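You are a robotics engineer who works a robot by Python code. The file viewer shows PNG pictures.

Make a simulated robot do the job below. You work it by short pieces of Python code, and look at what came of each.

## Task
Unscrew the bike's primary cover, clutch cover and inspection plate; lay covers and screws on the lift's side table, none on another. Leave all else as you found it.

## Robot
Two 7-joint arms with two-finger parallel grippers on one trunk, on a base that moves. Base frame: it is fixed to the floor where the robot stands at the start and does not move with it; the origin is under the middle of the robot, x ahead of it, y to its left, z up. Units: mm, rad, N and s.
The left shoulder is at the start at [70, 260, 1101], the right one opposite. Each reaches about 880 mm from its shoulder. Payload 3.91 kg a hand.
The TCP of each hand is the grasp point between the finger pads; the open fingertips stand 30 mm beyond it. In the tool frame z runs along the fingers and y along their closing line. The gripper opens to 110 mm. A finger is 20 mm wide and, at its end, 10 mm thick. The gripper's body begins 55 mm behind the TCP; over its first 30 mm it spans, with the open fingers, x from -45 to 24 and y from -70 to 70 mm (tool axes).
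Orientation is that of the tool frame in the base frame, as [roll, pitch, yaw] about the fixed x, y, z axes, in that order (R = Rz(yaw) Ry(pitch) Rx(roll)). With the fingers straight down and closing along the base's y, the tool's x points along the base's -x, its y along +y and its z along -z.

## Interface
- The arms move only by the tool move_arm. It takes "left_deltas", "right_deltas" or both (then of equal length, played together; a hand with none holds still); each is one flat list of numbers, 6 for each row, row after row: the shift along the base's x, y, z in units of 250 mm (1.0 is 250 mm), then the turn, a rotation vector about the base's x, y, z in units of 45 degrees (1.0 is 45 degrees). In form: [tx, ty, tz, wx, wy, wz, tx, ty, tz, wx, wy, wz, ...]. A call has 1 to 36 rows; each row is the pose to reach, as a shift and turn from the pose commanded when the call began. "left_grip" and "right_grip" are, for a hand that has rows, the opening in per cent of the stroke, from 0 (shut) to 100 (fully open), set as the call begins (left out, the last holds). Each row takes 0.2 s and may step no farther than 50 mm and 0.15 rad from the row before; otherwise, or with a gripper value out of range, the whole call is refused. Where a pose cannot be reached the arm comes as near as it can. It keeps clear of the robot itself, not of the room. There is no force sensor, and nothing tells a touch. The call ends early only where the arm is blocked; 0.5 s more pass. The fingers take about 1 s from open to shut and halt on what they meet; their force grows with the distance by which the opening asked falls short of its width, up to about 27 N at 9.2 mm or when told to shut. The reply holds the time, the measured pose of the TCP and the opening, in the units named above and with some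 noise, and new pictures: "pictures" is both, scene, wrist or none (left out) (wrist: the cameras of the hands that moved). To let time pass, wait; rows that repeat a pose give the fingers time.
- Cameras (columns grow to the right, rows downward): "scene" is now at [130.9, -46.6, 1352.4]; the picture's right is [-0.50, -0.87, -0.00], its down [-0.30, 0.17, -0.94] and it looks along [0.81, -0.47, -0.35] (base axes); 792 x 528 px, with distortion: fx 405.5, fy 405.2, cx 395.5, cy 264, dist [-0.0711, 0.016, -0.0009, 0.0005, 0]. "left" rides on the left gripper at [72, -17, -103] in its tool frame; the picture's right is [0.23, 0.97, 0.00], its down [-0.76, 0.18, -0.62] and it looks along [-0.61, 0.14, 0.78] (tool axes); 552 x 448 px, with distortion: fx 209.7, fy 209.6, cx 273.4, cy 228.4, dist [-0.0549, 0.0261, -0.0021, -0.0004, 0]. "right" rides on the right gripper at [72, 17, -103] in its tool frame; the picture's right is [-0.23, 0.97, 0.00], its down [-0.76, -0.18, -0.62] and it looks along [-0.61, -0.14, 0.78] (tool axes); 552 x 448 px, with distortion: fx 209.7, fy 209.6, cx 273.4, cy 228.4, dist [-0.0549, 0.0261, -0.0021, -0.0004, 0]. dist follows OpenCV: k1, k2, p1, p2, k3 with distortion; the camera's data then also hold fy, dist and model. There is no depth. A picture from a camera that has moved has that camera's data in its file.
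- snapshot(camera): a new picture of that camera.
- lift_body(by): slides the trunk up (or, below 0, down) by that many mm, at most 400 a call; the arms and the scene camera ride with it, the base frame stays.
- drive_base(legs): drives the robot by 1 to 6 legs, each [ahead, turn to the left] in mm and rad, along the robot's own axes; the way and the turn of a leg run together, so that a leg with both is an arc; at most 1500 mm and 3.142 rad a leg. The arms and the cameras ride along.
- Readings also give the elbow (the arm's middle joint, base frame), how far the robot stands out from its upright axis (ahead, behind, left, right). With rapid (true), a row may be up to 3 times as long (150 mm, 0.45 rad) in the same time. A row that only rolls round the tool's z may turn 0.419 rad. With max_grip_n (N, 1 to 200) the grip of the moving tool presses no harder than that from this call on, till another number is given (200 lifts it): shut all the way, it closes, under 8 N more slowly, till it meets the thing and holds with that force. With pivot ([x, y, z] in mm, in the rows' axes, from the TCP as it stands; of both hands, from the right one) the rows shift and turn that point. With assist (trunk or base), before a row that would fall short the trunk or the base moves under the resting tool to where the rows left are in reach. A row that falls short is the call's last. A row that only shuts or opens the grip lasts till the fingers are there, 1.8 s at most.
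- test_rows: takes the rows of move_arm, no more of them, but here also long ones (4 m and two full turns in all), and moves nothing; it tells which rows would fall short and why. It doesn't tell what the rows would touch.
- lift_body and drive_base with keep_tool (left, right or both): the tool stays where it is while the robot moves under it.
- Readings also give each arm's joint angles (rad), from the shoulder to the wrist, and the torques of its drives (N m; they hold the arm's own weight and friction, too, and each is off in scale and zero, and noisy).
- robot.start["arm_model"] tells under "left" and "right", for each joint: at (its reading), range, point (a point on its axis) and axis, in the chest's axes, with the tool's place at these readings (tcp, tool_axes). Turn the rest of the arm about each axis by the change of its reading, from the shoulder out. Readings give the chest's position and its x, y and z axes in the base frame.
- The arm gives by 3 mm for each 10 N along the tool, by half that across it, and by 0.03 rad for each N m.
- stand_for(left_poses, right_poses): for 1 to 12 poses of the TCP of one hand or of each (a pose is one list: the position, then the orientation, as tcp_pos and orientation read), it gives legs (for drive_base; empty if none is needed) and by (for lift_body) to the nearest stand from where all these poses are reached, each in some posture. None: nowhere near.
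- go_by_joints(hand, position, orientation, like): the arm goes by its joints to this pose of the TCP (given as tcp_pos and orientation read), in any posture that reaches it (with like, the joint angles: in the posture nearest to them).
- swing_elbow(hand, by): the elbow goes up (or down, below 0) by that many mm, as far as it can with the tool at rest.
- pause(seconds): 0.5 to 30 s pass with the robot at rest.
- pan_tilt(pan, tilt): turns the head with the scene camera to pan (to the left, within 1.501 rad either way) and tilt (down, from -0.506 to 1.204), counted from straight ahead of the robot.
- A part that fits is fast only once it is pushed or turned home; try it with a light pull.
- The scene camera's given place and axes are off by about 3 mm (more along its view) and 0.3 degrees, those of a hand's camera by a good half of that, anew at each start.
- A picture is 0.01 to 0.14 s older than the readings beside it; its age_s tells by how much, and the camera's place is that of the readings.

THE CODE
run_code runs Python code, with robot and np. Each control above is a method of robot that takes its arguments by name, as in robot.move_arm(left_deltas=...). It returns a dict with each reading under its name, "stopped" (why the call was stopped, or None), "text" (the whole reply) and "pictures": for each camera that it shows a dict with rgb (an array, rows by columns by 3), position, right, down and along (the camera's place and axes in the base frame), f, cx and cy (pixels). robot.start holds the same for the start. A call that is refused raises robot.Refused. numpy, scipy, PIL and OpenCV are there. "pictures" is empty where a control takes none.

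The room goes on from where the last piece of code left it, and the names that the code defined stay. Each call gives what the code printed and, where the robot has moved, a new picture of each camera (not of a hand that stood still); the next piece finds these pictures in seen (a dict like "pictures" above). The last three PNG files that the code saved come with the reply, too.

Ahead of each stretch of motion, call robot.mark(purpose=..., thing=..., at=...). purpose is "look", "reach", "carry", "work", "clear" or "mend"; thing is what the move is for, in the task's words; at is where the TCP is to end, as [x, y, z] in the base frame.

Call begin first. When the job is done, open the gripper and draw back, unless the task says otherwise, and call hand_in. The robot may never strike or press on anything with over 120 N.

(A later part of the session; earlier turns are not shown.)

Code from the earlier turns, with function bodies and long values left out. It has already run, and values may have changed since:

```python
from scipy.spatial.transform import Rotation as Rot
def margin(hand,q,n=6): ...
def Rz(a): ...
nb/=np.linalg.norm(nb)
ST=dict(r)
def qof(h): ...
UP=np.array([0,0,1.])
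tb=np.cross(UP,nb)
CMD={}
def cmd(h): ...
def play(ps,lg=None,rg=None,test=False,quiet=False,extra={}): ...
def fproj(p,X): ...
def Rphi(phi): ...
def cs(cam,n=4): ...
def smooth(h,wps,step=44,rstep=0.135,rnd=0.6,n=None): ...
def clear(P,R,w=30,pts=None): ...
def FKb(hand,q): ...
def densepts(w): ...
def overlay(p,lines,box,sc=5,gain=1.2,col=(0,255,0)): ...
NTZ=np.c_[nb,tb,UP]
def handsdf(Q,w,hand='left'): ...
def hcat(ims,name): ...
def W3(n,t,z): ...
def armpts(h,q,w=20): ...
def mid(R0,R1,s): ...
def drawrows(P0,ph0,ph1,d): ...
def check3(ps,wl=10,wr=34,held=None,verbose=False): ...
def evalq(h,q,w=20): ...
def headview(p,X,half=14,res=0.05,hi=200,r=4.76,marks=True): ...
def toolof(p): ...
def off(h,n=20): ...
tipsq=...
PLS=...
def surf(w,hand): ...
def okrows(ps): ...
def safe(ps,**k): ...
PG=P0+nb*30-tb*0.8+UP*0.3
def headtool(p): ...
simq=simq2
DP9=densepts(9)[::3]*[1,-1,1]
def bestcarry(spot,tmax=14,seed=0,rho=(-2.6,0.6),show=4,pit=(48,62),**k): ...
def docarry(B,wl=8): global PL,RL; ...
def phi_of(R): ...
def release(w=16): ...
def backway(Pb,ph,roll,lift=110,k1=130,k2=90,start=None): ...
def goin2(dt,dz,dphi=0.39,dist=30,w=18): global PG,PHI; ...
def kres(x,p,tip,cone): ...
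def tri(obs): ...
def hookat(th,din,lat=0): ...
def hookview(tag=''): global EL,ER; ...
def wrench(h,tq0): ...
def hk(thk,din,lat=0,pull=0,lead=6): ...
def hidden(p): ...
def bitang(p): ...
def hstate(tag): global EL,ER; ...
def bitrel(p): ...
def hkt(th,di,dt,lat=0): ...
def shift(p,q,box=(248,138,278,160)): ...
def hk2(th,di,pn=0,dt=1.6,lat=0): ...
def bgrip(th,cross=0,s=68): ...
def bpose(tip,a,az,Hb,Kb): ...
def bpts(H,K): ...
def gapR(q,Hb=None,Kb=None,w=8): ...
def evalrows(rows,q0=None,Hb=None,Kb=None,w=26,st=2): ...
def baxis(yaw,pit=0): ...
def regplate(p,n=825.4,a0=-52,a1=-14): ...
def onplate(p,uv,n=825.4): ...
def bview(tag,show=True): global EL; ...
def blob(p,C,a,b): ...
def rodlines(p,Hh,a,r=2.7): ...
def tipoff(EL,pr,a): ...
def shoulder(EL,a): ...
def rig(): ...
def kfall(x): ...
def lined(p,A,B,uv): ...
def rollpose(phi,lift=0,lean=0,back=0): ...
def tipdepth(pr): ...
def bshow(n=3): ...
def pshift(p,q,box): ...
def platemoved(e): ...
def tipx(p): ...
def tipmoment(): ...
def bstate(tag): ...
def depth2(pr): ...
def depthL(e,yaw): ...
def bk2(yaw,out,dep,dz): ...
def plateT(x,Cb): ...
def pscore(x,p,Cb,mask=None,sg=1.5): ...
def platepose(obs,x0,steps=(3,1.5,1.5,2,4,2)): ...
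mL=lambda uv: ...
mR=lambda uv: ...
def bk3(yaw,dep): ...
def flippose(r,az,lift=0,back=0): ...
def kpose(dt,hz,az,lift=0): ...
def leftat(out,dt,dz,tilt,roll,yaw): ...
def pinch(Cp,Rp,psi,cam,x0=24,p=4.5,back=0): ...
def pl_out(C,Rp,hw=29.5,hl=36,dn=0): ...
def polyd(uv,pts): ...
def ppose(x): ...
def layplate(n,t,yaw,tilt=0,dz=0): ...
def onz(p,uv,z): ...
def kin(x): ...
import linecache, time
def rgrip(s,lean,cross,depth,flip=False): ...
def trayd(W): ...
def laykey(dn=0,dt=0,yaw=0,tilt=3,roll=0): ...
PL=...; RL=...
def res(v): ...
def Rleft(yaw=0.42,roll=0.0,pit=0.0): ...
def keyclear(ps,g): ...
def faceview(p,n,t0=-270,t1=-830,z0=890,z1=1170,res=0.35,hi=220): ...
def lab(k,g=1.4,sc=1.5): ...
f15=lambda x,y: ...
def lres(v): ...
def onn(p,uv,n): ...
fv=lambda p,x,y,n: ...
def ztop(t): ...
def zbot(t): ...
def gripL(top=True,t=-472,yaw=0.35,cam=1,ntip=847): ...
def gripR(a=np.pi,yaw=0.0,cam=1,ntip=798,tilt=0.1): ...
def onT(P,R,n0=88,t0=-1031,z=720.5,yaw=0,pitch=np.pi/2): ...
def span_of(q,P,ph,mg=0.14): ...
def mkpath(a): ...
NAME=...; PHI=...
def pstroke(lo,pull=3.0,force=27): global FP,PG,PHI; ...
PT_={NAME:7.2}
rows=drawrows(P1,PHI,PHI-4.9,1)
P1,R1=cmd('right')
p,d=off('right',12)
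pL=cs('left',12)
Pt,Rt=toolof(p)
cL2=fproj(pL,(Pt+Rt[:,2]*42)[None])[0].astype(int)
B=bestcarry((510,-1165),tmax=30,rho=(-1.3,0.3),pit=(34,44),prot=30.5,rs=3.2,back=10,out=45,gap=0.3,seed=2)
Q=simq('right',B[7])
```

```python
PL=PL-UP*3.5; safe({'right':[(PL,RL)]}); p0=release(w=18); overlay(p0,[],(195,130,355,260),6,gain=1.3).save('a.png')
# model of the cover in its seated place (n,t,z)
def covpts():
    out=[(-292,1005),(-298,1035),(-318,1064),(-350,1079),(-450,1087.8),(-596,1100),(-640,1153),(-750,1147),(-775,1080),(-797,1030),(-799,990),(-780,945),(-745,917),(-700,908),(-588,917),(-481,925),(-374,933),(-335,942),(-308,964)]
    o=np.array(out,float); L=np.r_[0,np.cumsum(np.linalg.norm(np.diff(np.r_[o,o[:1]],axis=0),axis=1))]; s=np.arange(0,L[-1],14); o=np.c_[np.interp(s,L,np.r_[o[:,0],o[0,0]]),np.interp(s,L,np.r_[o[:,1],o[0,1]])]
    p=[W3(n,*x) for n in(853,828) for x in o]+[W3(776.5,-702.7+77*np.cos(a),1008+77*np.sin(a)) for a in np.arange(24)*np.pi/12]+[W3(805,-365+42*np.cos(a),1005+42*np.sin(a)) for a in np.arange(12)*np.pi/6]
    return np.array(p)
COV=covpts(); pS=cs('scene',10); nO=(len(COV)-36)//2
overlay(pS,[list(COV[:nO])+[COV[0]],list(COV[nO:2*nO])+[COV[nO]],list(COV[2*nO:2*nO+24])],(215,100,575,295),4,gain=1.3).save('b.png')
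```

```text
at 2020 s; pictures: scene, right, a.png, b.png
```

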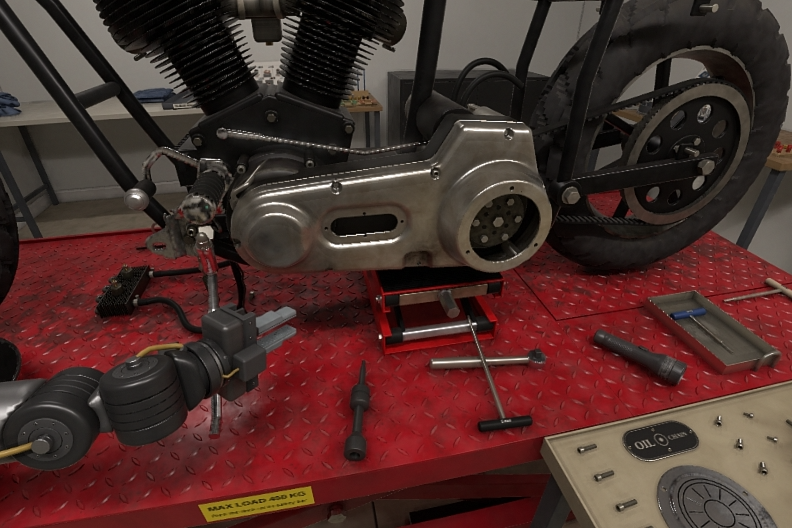

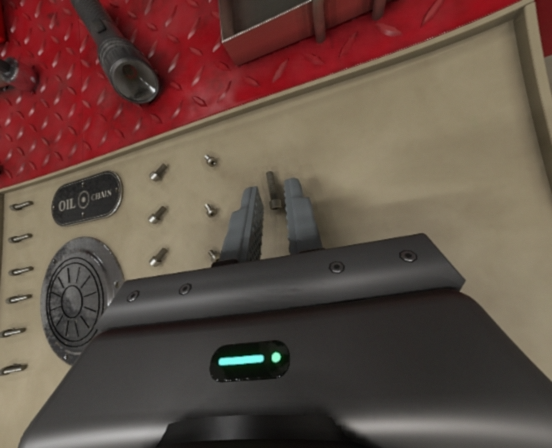

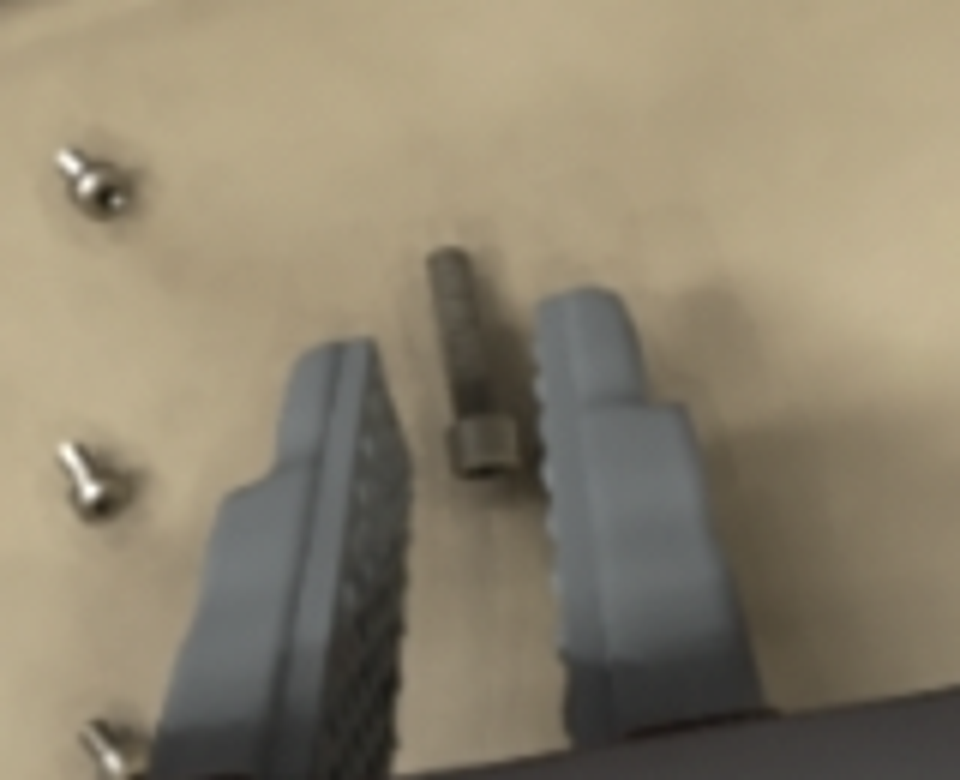

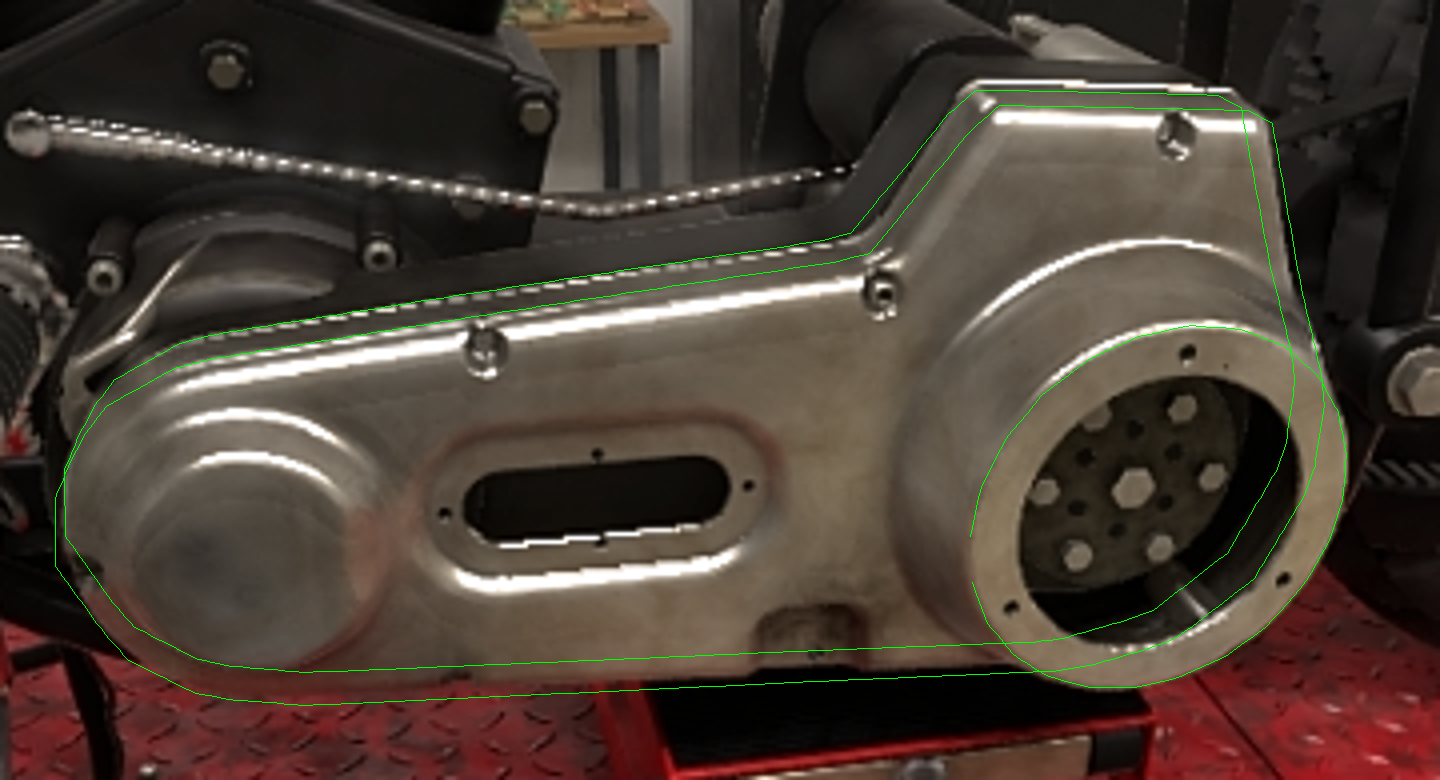

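```python
PGL,RGL=gripL(False,yaw=0.45,cam=1,ntip=845); PhL=PGL-nb*42
PGC=W3(824.3-30,-600+1.8,1089.4+0.4); PbC=PGC-nb*30; P0,R0=cmd('right'); print(phi_of(R0)); c=[]
for ph in(1.8,2.2,2.6):
  for roll in(0.0,0.8,1.6):
    for k1,k2 in((130,90),(80,130),(170,130)):
        rows=backway(PbC,ph,roll,lift=90,k1=k1,k2=k2); Q=simq('right',rows+[(PGC-nb*15,Rphi(ph+0.2)),(PGC,Rphi(ph+0.39))],sub=2,mg=-1); E=np.array([evalq('right',q) for q in Q]).min(0)
        Q2=simq('right',drawrows(PGC,ph+0.39,ph+0.39-4.3,1.0),Q[-1],sub=1,mg=-1); E2=np.array([evalq('right',q) for q in Q2]).min(0); ev=min(clear(P,R,pts=DP9)[0] for P,R in rows[4:-1])
        c.append((ph,roll,k1,len(rows),E.round(2),E2.round(2),Q[-1].round(2),Q2[-1].round(2),round(ev),rows,Q2))
c.sort(key=lambda x:-(min(x[4][0],x[5][0],0.25)*100-x[3]*0.5+min(x[5][2],100)*0.05+min(x[8],25)*0.4)); [print(x[:9]) for x in c[:4]]
rr=c[0][9]; ll=smooth('left',[(PhL-nb*12,mid(cmd('left')[1],RGL,0.9)),(PhL,RGL)],n=12); ps={'left':ll+[ll[-1]]*(len(rr)-len(ll)),'right':rr}; m=check3(ps,wl=86,wr=18)
qlg=simq('left',ll+[(PGL-nb*20,RGL),(PGL,RGL)])[-1]; A_,a_=armpts('left',qlg,72); print(qlg.round(2),'sweep gap',min((np.linalg.norm(armpts('right',q,10)[0][:,None]-A_[None],axis=2)-armpts('right',q,10)[1][:,None]-a_[None]).min() for q in c[0][10]).round())
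WL=surf(72,'left')@RGL.T+PGL; print('hand gap',min(handsdf((WL-PGC+nb*d)@Rphi(a),10,'right').min() for a in np.arange(-2,3,0.2) for d in(0,40)).round(),okrows(ps))
```

```text
0.13600611353264985
(2.6, 0.0, 130, 24, array([  0.21, 107.76, 108.12]), array([ -0.73, 107.86, 274.79]), array([ 1.88,  0.36, -1.78,  1.81, -0.4 , -1.12,  2.03]), array([ 2.51, -0.75, -3.29,  1.82, -0.14, -0.87, -0.52]), 23)
(2.6, 0.8, 130, 26, array([  0.21, 107.76, 108.12]), array([ -0.73, 107.86, 274.79]), array([ 1.88,  0.36, -1.78,  1.81, -0.4 , -1.12,  2.03]), array([ 2.51, -0.75, -3.29,  1.82, -0.14, -0.87, -0.52]), 24)
(2.6, 1.6, 130, 28, array([  0.21, 107.76, 108.12]), array([ -0.73, 107.86, 274.79]), array([ 1.88,  0.36, -1.78,  1.81, -0.4 , -1.12,  2.03]), array([ 2.51, -0.75, -3.29,  1.82, -0.13, -0.87, -0.52]), 25)
(2.2, 0.0, 130, 24, array([  0.21, 107.77, 108.12]), array([ -0.74, 107.86, 274.78]), array([ 1.89,  0.35, -1.79,  1.81, -0.41, -1.12,  1.65]), array([ 2.51, -0.76, -3.31,  1.82, -0.13, -0.87, -0.9 ]), 19)
rows 24 {'arms': 54.0, 'envL': 12.0, 'envR': 13.0, 'forearms': 65.0, 'furn': 90.0, 'mgL': 0.25, 'mgR': 0.21} qL [ 1.16  0.48 -1.56  2.03  1.02 -1.13 -1.1 ] qR [ 1.96  0.35 -1.83  1.92 -0.6  -1.17  1.91]
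[ 1.18  0.53 -1.46  1.91  0.62 -1.05 -0.76] sweep gap 55.0
hand gap 52.0 True
at 2020 s; pictures: scene
```

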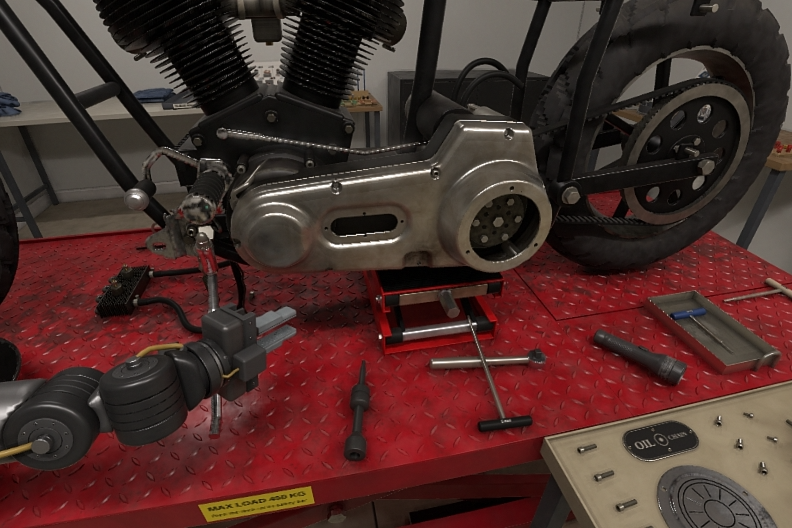

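```python
def mkpath(a):
    ph,f,ro,n_,t_,z_=a; Pm=W3(n_,t_,z_); Ra=R0@Rz(-phi_of(R0)); Rm=mid(Ra,Rphi(0),f)@Rz(ro)
    rows=[(P0+UP*10-R0[:,2]*3,R0),(P0+UP*42-R0[:,2]*8,R0)]; CMD['right']=rows[-1]; rows+=smooth('right',[(P0+UP*85+tb*40,mid(R0,Rm,0.2)),(Pm,Rm),(PbC-nb*45-tb*25,Rphi(ph)),(PbC,Rphi(ph))],rnd=0.9); CMD['right']=(P0,R0); return rows
lo=np.array([1.6,0.4,0.6,540,-1000,850]); hi=np.array([3.2,1.0,2.9,700,-700,1100]); c2=[]; t0=time.time(); rng=np.random.default_rng(3)
while time.time()-t0<70:
    a=rng.uniform(lo,hi) if (time.time()-t0<25 or not c2) else np.clip(max(c2,key=lambda x:x[0])[1]+rng.normal(0,0.08,6)*(hi-lo),lo,hi)
    rows=mkpath(a); ph=a[0]
    if len(rows)>32: continue
    Q=simq('right',rows+[(PGC-nb*15,Rphi(ph+0.2)),(PGC,Rphi(ph+0.39))],sub=2,mg=-1); m=min(margin('right',q,7) for q in Q)
    if m<0.1: continue
    sp,qe=span_of(Q[-1],PGC,ph+0.39); E=np.array([evalq('right',q) for q in Q[::2]]).min(0); ev=min(clear(P,R,pts=DP9)[0] for P,R in rows[4:-1]); ez=min(FKb('right',q)[2][3][2] for q in Q)
    c2.append((round(min(sp,4.6)*10+min(m,0.25)*60-len(rows)*0.5+min(E[2],100)*0.1+min(ev,25)*0.5+min(ez-880,0)*0.2,1),a.round(2),sp,len(rows),E.round(2),round(ev),round(ez),Q[-1].round(2),qe.round(2),rows))
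c2.sort(key=lambda x:-x[0]); print(len(c2)); [print(x[:9]) for x in c2[:3]]
B=c2[0]; rr=B[9]; ll=smooth('left',[(PhL-nb*12,mid(cmd('left')[1],RGL,0.9)),(PhL,RGL)],n=12); ps={'left':ll+[ll[-1]]*(len(rr)-len(ll)),'right':rr}; m=check3(ps,wl=86,wr=18); print(okrows(ps))
```

```text
494
(np.float64(68.0), array([   3.12,    1.  ,    1.63,  673.09, -700.  ,  939.09]), np.float64(4.6), 30, array([  0.27, 110.12,  95.4 ]), 26, 894, array([ 1.08,  0.16, -0.84,  1.81,  0.22, -1.17,  0.95]), array([ 2.31,  0.04, -2.42,  1.81, -0.43, -1.  , -1.27]))
(np.float64(67.8), array([   3.16,    1.  ,    1.83,  660.55, -700.  ,  941.14]), np.float64(4.6), 29, array([ 0.24, 96.94, 93.66]), 26, 895, array([ 1.08,  0.16, -0.84,  1.81,  0.22, -1.17,  1.  ]), array([ 2.32,  0.04, -2.42,  1.81, -0.43, -1.  , -1.22]))
(np.float64(67.8), array([   3.14,    1.  ,    1.5 ,  680.72, -700.29,  954.83]), np.float64(4.6), 31, array([ 0.28, 97.02, 99.02]), 25, 895, array([ 1.08,  0.16, -0.84,  1.81,  0.22, -1.17,  0.98]), array([ 2.32,  0.04, -2.42,  1.81, -0.43, -1.  , -1.24]))
rows 30 {'arms': 65.0, 'envL': 12.0, 'envR': 15.0, 'forearms': 65.0, 'furn': 90.0, 'mgL': 0.25, 'mgR': 0.27} qL [ 1.16  0.48 -1.56  2.03  1.02 -1.13 -1.1 ] qR [ 1.15  0.27 -0.98  1.93  0.18 -1.26  0.77]
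True
at 2020 s; pictures: scene
```

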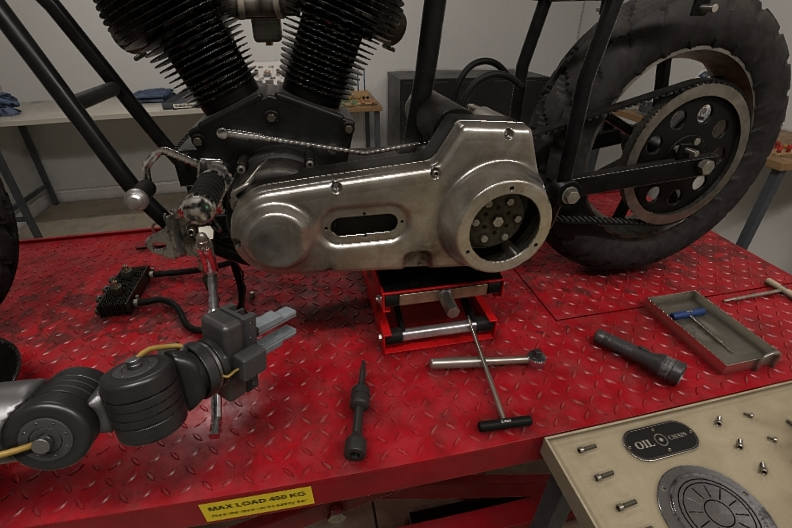

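```python
NAME='primary cover screw (top corner)'; PT_[NAME]=7.32; robot.mark(purpose='reach',thing=NAME+', and the primary cover with the left hand',at=[float(v) for v in PGC])
ok=safe(ps,lg=86,rg=19); PHI=B[1][0]; PHI=phi_of(cmd('right')[1])%(2*np.pi); print(ok,PHI,qof('right').round(2),ST['right_elbow'],qof('left').round(2))
p,d=off('right',16); pL,dL=off('left',16); Pt,Rt=toolof(p); ax=Pt+nb*(821.7-Pt@nb); Pl,Rl=toolof(pL); print((ax@NTZ).round(1))
hcat([headview(p,ax)]+[headview(p,W3(831,PLS[k]@tb,PLS[k][2]),half=8,res=0.04,hi=160,r=2.0) for k in('plL','plR')],'a.png')
slot=lambda n:[W3(n,-493.6+s*36.5+15*np.sin(a)*s,1012.2+15*np.cos(a)*s) for s in(1,-1) for a in np.linspace(0,np.pi,9)]+[W3(n,-493.6+36.5,1027.2)]
overlay(pL,[slot(829),[W3(853,t,zbot(t)) for t in(-380,-560)],[W3(836,t,zbot(t)) for t in(-380,-560)]]+tipsq(Pl+nb*42,Rl,86),(150,40,420,270),4,gain=1.4).save('b.png')
```

```text
True 3.1226824648845732 [ 1.17  0.29 -0.99  1.93  0.15 -1.26  0.82] [530.8, -782.8, 926.9] [ 1.15  0.48 -1.54  2.03  1.01 -1.13 -1.11]
right avg TCP [ 762.7 -598.7 1090.1] - cmd [-1.56 -0.46  0.31]
left avg TCP [ 774.9 -458.9  962.2] - cmd [-1.08  0.09  0.55]
[ 821.7 -598.7 1090.1]
at 2026 s; pictures: scene, right, left, a.png, b.png
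```

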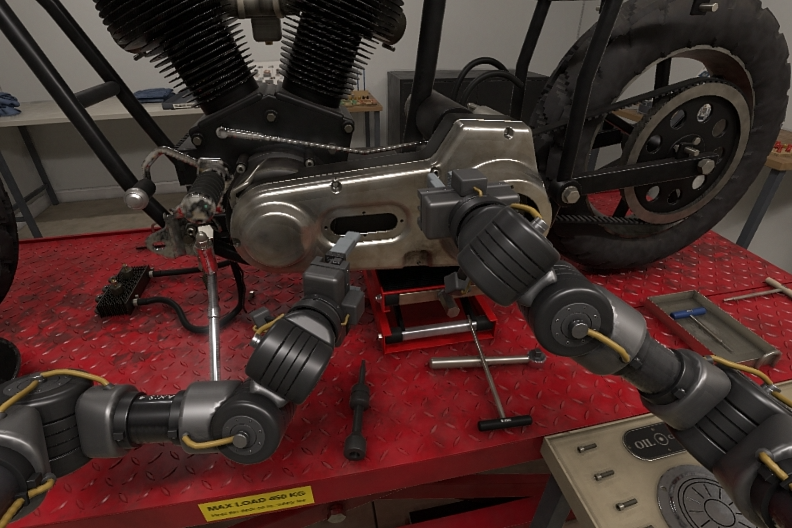

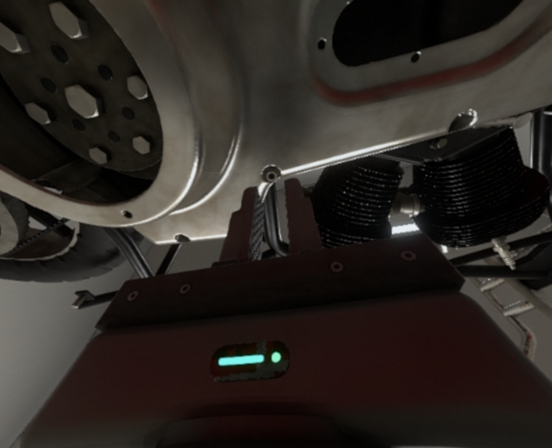

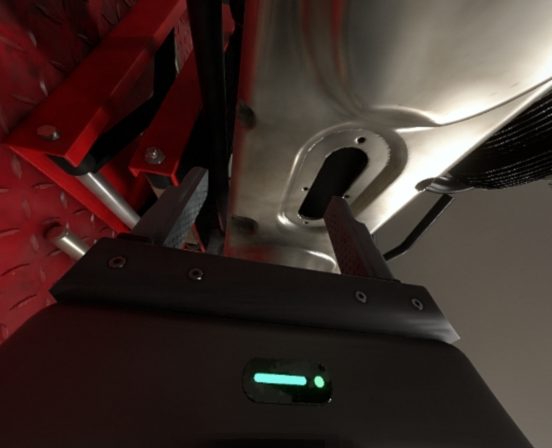

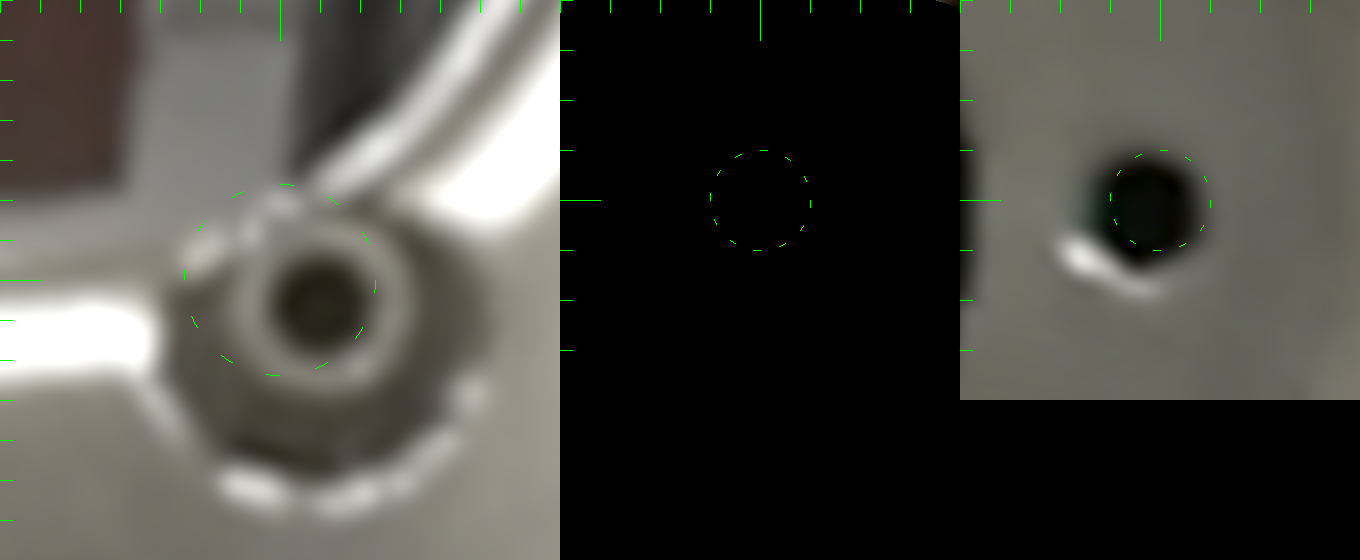

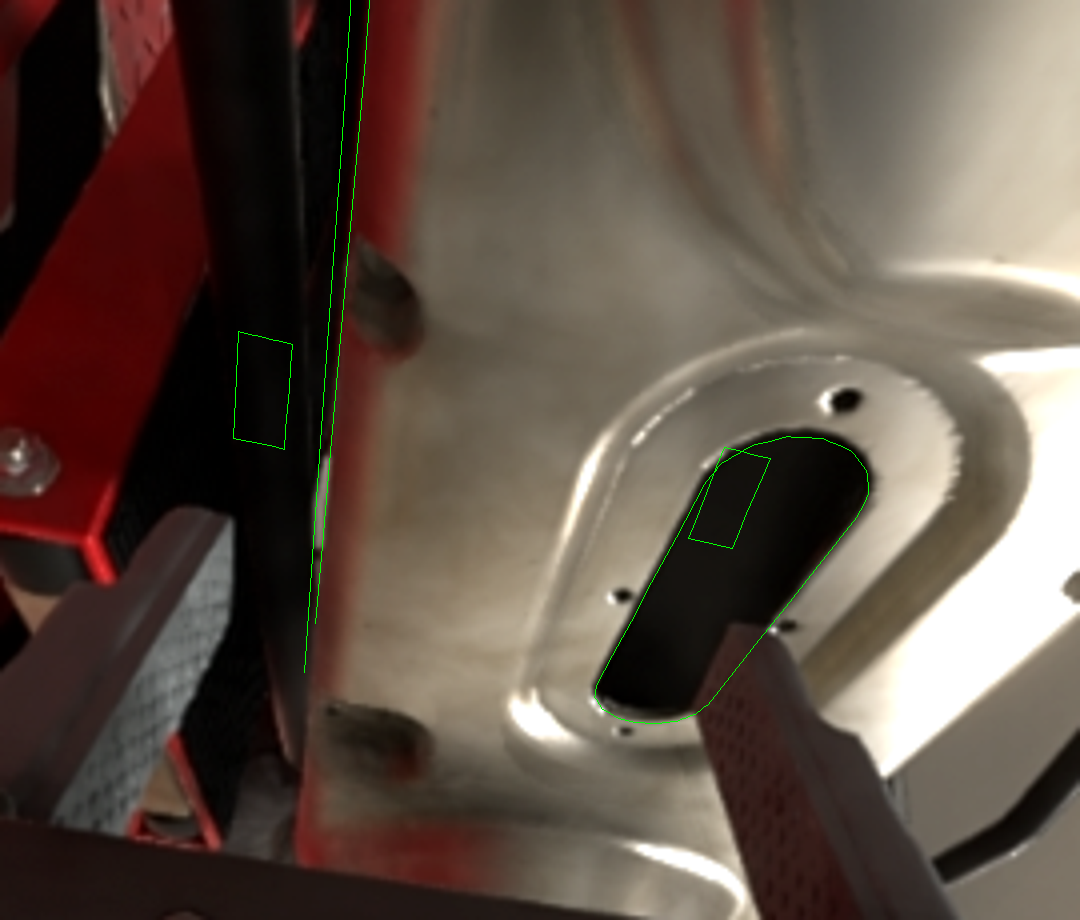

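```python
PGL,RGL=gripL(False,t=-478,yaw=0.45,cam=1,ntip=845.5); PGL=PGL-UP*0.6; P0l=cmd('left')[0]
robot.mark(purpose='reach',thing='primary cover (through the inspection slot)',at=[float(v) for v in PGL])
tq0=np.array(ST['left_joint torques'])
ok=safe({'left':[(PGL-nb*30,RGL),(PGL-nb*21,RGL),(PGL-nb*16,RGL)]},lg=83); pL,dL=off('left',12); print(wrench('left',tq0)); pL1=pL
if ok and dL[0]>-2.0:
    ok=safe({'left':[(PGL-nb*12,RGL),(PGL-nb*9,RGL)]}); pL,dL=off('left',12); print(wrench('left',tq0))
    if ok and dL[0]>-2.0: ok=safe({'left':[(PGL-nb*4,RGL),(PGL,RGL)]}); pL,dL=off('left',12); print(wrench('left',tq0))
pS=cs('scene',8); pR=cs('right',8); Pl,Rl=toolof(pL)
hcat([overlay(pL,tipsq(Pl,Rl,83),(150,100,400,270),4,gain=1.4),overlay(pS,[],(310,195,410,285),8,gain=1.4)],'a.png')
```

```text
left avg TCP [ 799.5 -464.5  961.8] - cmd [-2.97  0.47  0.95]
(array([-0.5,  1.2, -0.3]), array([-0.08, -0.2 ,  0.11]))
at 2027 s; pictures: scene, left, a.png
```

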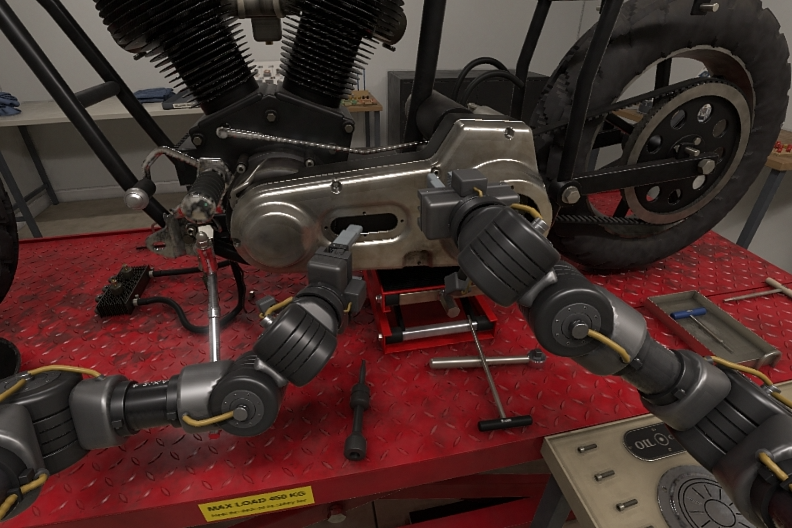

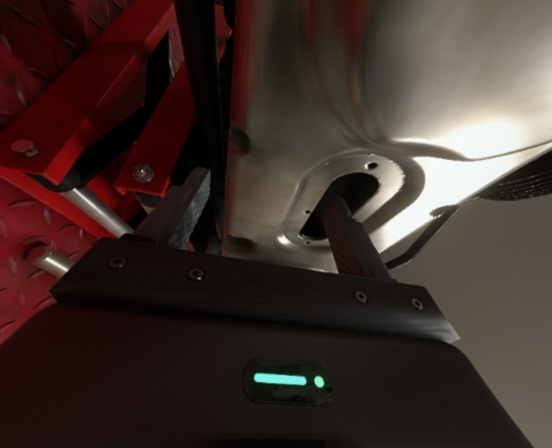

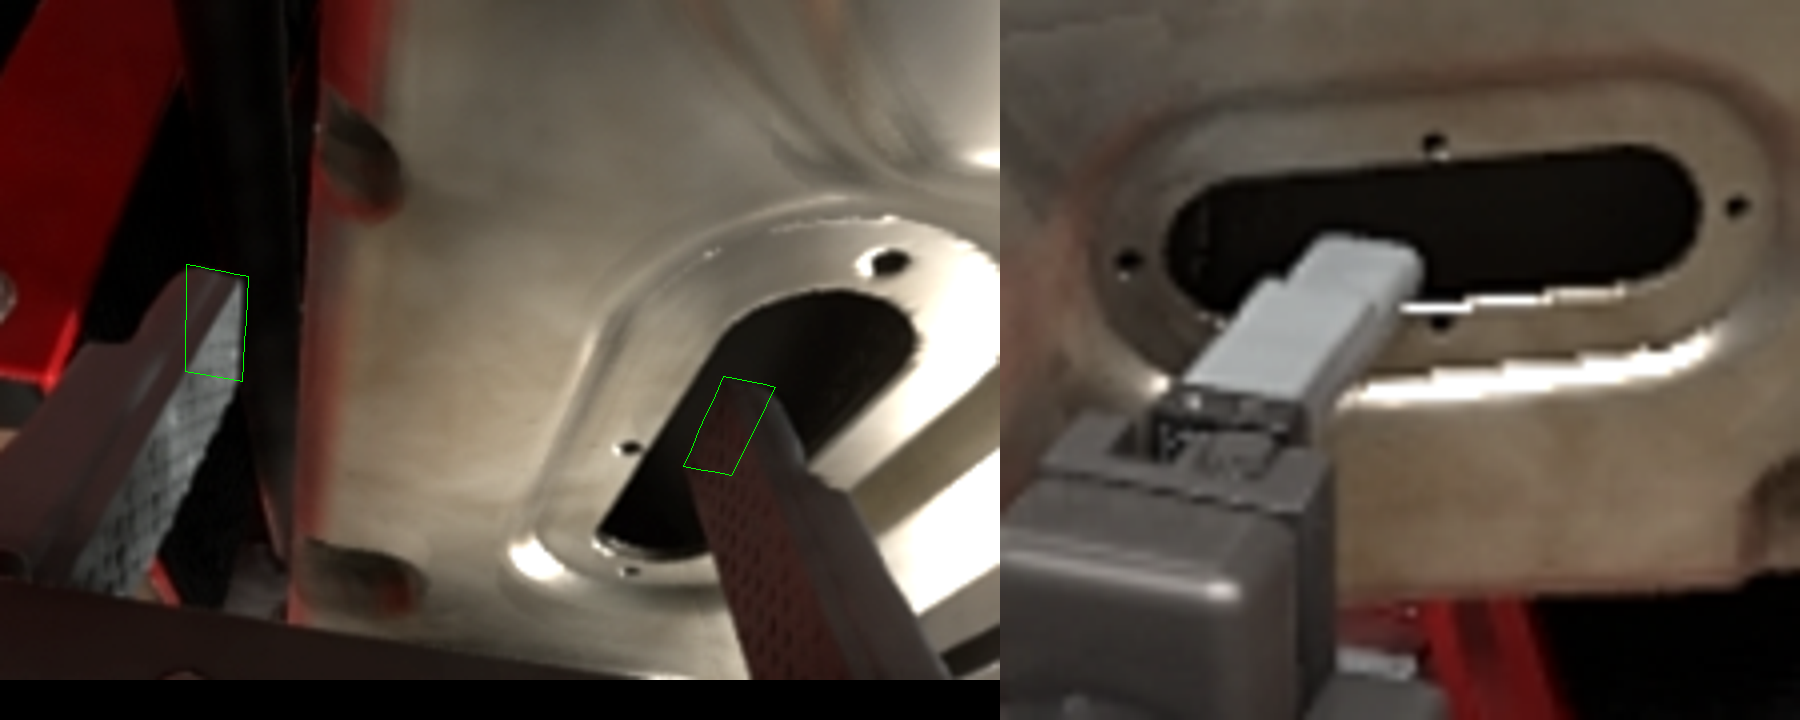

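```python
ok=safe({'left':[(PGL-nb*13,RGL)]*2}); pL,dL=off('left',12); f=wrench('left',tq0); print(f)
if ok and dL[0]>-3.5 and f[0][0]<6:
    ok=safe({'left':[(PGL-nb*9,RGL)]*2}); pL,dL=off('left',12); f=wrench('left',tq0); print(f)
    if ok and dL[0]>-3.5 and f[0][0]<6: ok=safe({'left':[(PGL-nb*4,RGL),(PGL,RGL),(PGL,RGL)]}); pL,dL=off('left',12); print(wrench('left',tq0))
pS=cs('scene',8); pR=cs('right',8); Pl,Rl=toolof(pL)
hcat([overlay(pL,tipsq(Pl,Rl,83),(150,100,400,270),4,gain=1.4),overlay(pS,[],(310,195,410,285),8,gain=1.4)],'a.png')
```

```text
left avg TCP [ 805.  -463.9  961.5] - cmd [-0.45  1.02  0.66]
(array([-1.5,  1.8,  0.6]), array([-0.05,  0.  ,  0.09]))
left avg TCP [ 809.3 -463.6  961.6] - cmd [-0.23  1.32  0.72]
(array([ 1.2, -0.5, -0.2]), array([-0.16, -0.06,  0.18]))
left avg TCP [ 818.5 -463.1  961.7] - cmd [-0.    1.84  0.84]
(array([-0.7,  2. ,  0.2]), array([-0.17, -0.1 ,  0.1 ]))
at 2029 s; pictures: scene, left, a.png
```

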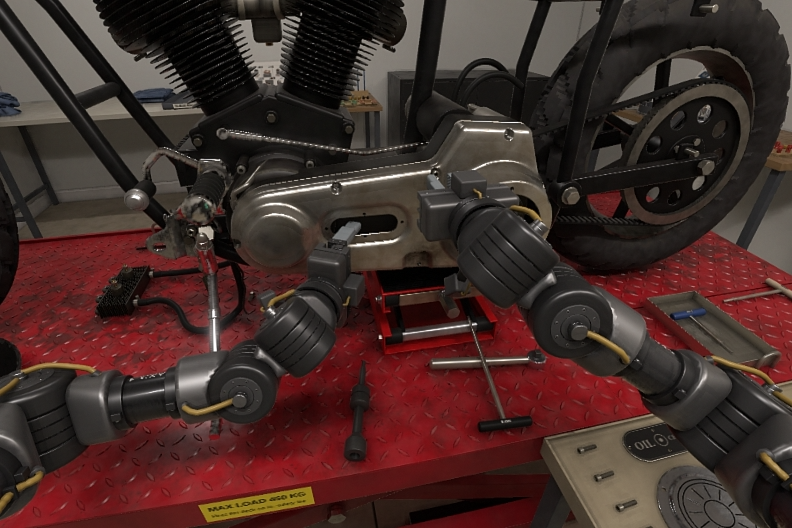

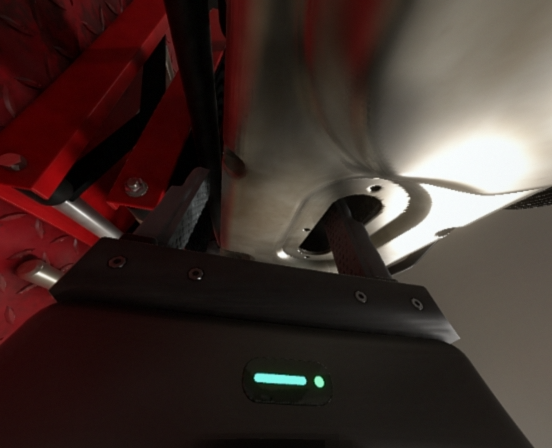

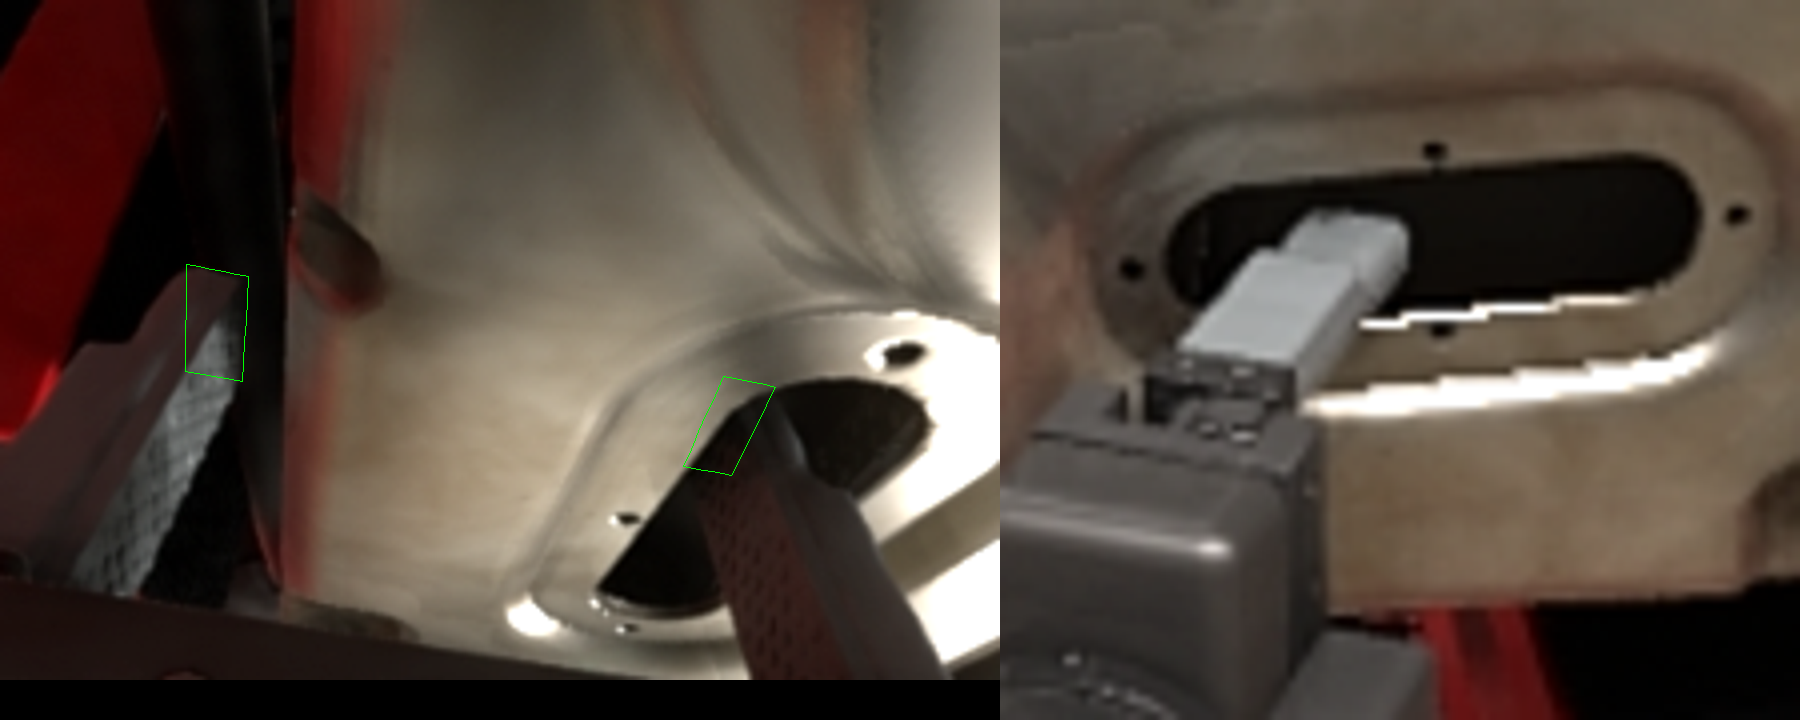

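```python
robot.mark(purpose='work',thing='hold the primary cover',at=[float(v) for v in PGL]); tq0=np.array(ST['left_joint torques']); TL0=toolof(pL)
play({'left':[(PGL,RGL)]},lg=0,extra={'max_grip_n':200},quiet=True); print(ST['left_gripper_width']); pL,dL=off('left',14); print(wrench('left',tq0),'rot',(Rot.from_matrix(toolof(pL)[1]@TL0[1].T).as_rotvec()@NTZ).round(4))
p,d=off('right',16); Pt,Rt=toolof(p); ax=Pt+nb*(821.7-Pt@nb); pS=cs('scene',8)
hcat([headview(p,ax),overlay(pL,[],(150,100,400,270),3,gain=1.4),overlay(pS,[],(310,195,410,285),6,gain=1.4)],'a.png')
```

```text
69.8
left avg TCP [ 818.  -463.7  962.3] - cmd [-0.53  1.26  1.45]
(array([-2.1, -0. ,  0.1]), array([0.16, 0.06, 0.29])) rot [-0.001 -0.001 -0.001]
right avg TCP [ 763.4 -598.4 1089.8] - cmd [-0.91 -0.2   0.03]
at 2031 s; pictures: scene, left, a.png
```

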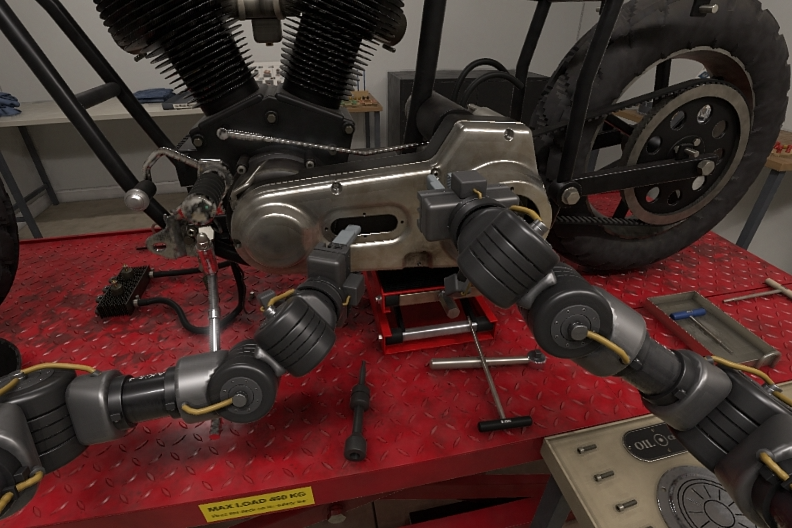

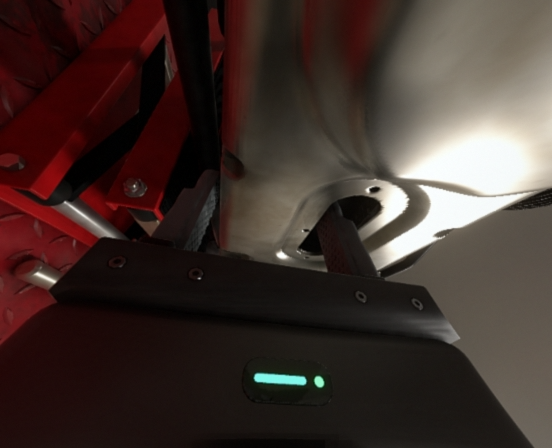

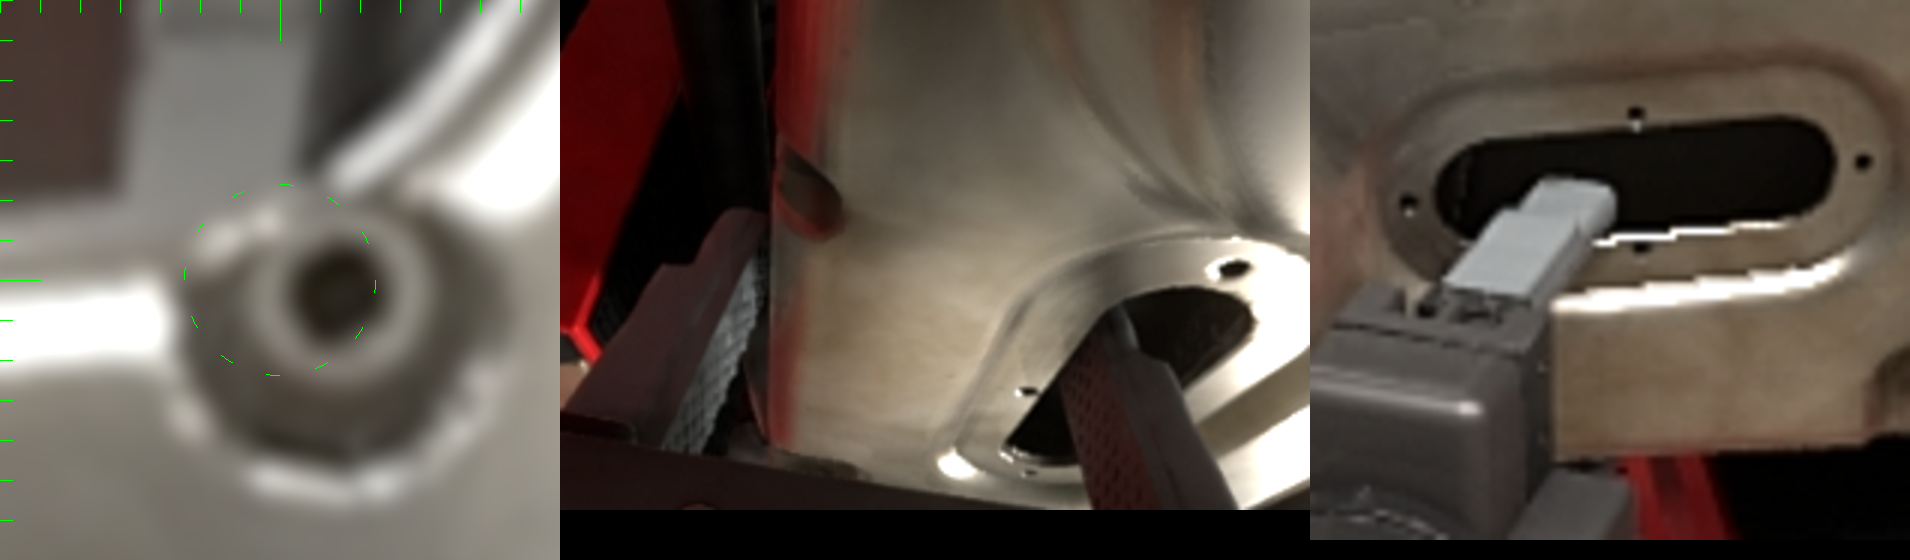

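```python
p=goin2(-3.0,-0.5,dphi=0.39,dist=30.6,w=17); Pt,Rt=toolof(p); print((Pt@NTZ).round(1),span_of(qof('right'),cmd('right')[0],PHI))
overlay(p,[],(235,155,315,235),8,gain=1.8).save('a.png')
```

```text
head in tool (array([-13.57,  -2.04]), 59) err [-0.6 -0.6 -1.2] [ 1.07  0.17 -0.82  1.82  0.2  -1.16  0.96]
[ 794.3 -601.8 1088.1] (np.float64(4.4), array([ 2.272,  0.101, -2.355,  1.807, -0.42 , -1.012, -1.169]))
at 2032 s; pictures: scene, right, a.png
```

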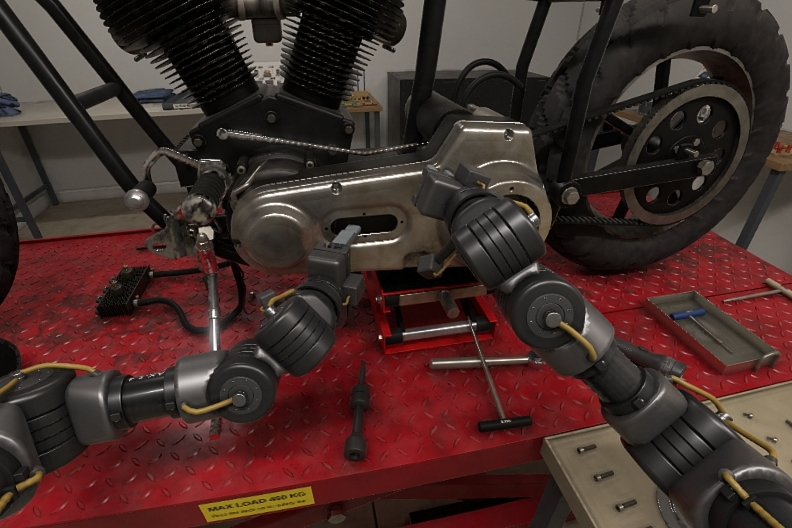

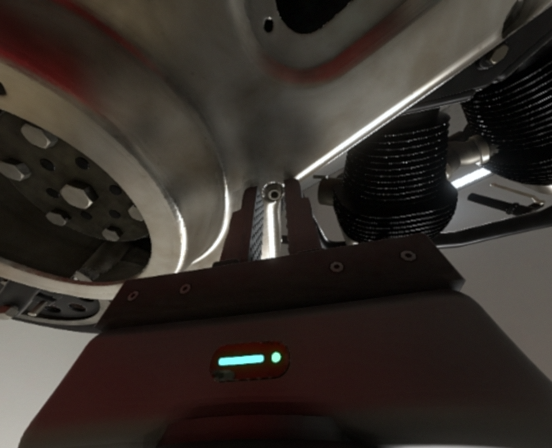

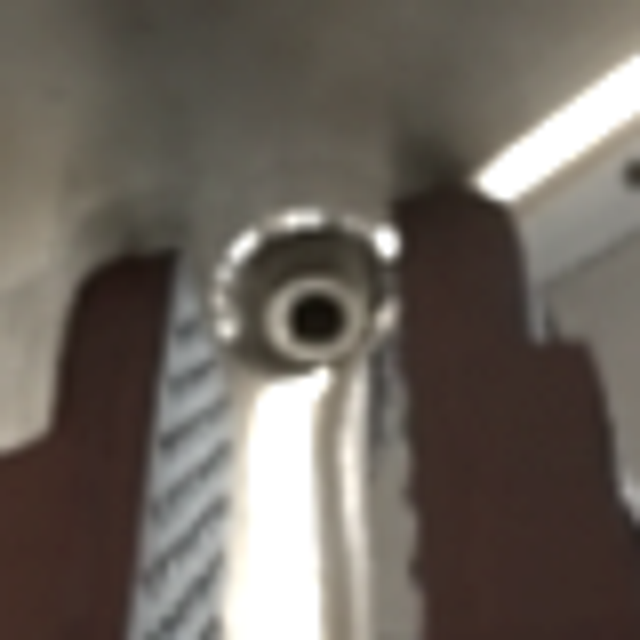

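```python
P1,R1=cmd('right'); P1=P1+0.6*(R1@np.array([0.6,0.65,0])+W3(0,-0.6,-1.2)); CMD0=cmd('right')
PG=P1; lo=PHI-4.2; d=4.2/6.283*1.27; rows=drawrows(PG,PHI,lo,d)+[(PG-nb*(d+3*s),Rphi(lo)) for s in(0.5,1)]
robot.mark(purpose='work',thing='unscrew '+NAME,at=[float(v) for v in rows[-1][0]])
play({'right':[(PG,Rphi(PHI))]*3},rg=0,extra={'max_grip_n':27},quiet=True); w=ST['right_gripper_width']; pa=cs('right',10); print(w,((toolof(pa)[0]-PG)@NTZ).round(1))
if 7<w<10.8 and safe({'right':rows}):
    PHI=lo; pb,eb=off('right',14); print(ST['right_gripper_width'],qof('right').round(2),ST['right_elbow'],ST['left_gripper_width']); pL,dL=off('left',8)
    hcat([overlay(q,[],(235,155,315,235),8,gain=1.8) for q in (pa,pb)],'a.png')
```

```text
8.1 [-0.6  1.2  0.5]
right avg TCP [ 791.7 -600.8 1088.7] - cmd [0.68 0.27 0.27]
8.1 [ 2.17  0.21 -2.19  1.82 -0.42 -1.05 -1.18] [511.5, -752.7, 1249.4] 69.8
left avg TCP [ 817.2 -462.1  960.9] - cmd [-1.27  2.82  0.02]
at 2036 s; pictures: scene, right, a.png
```

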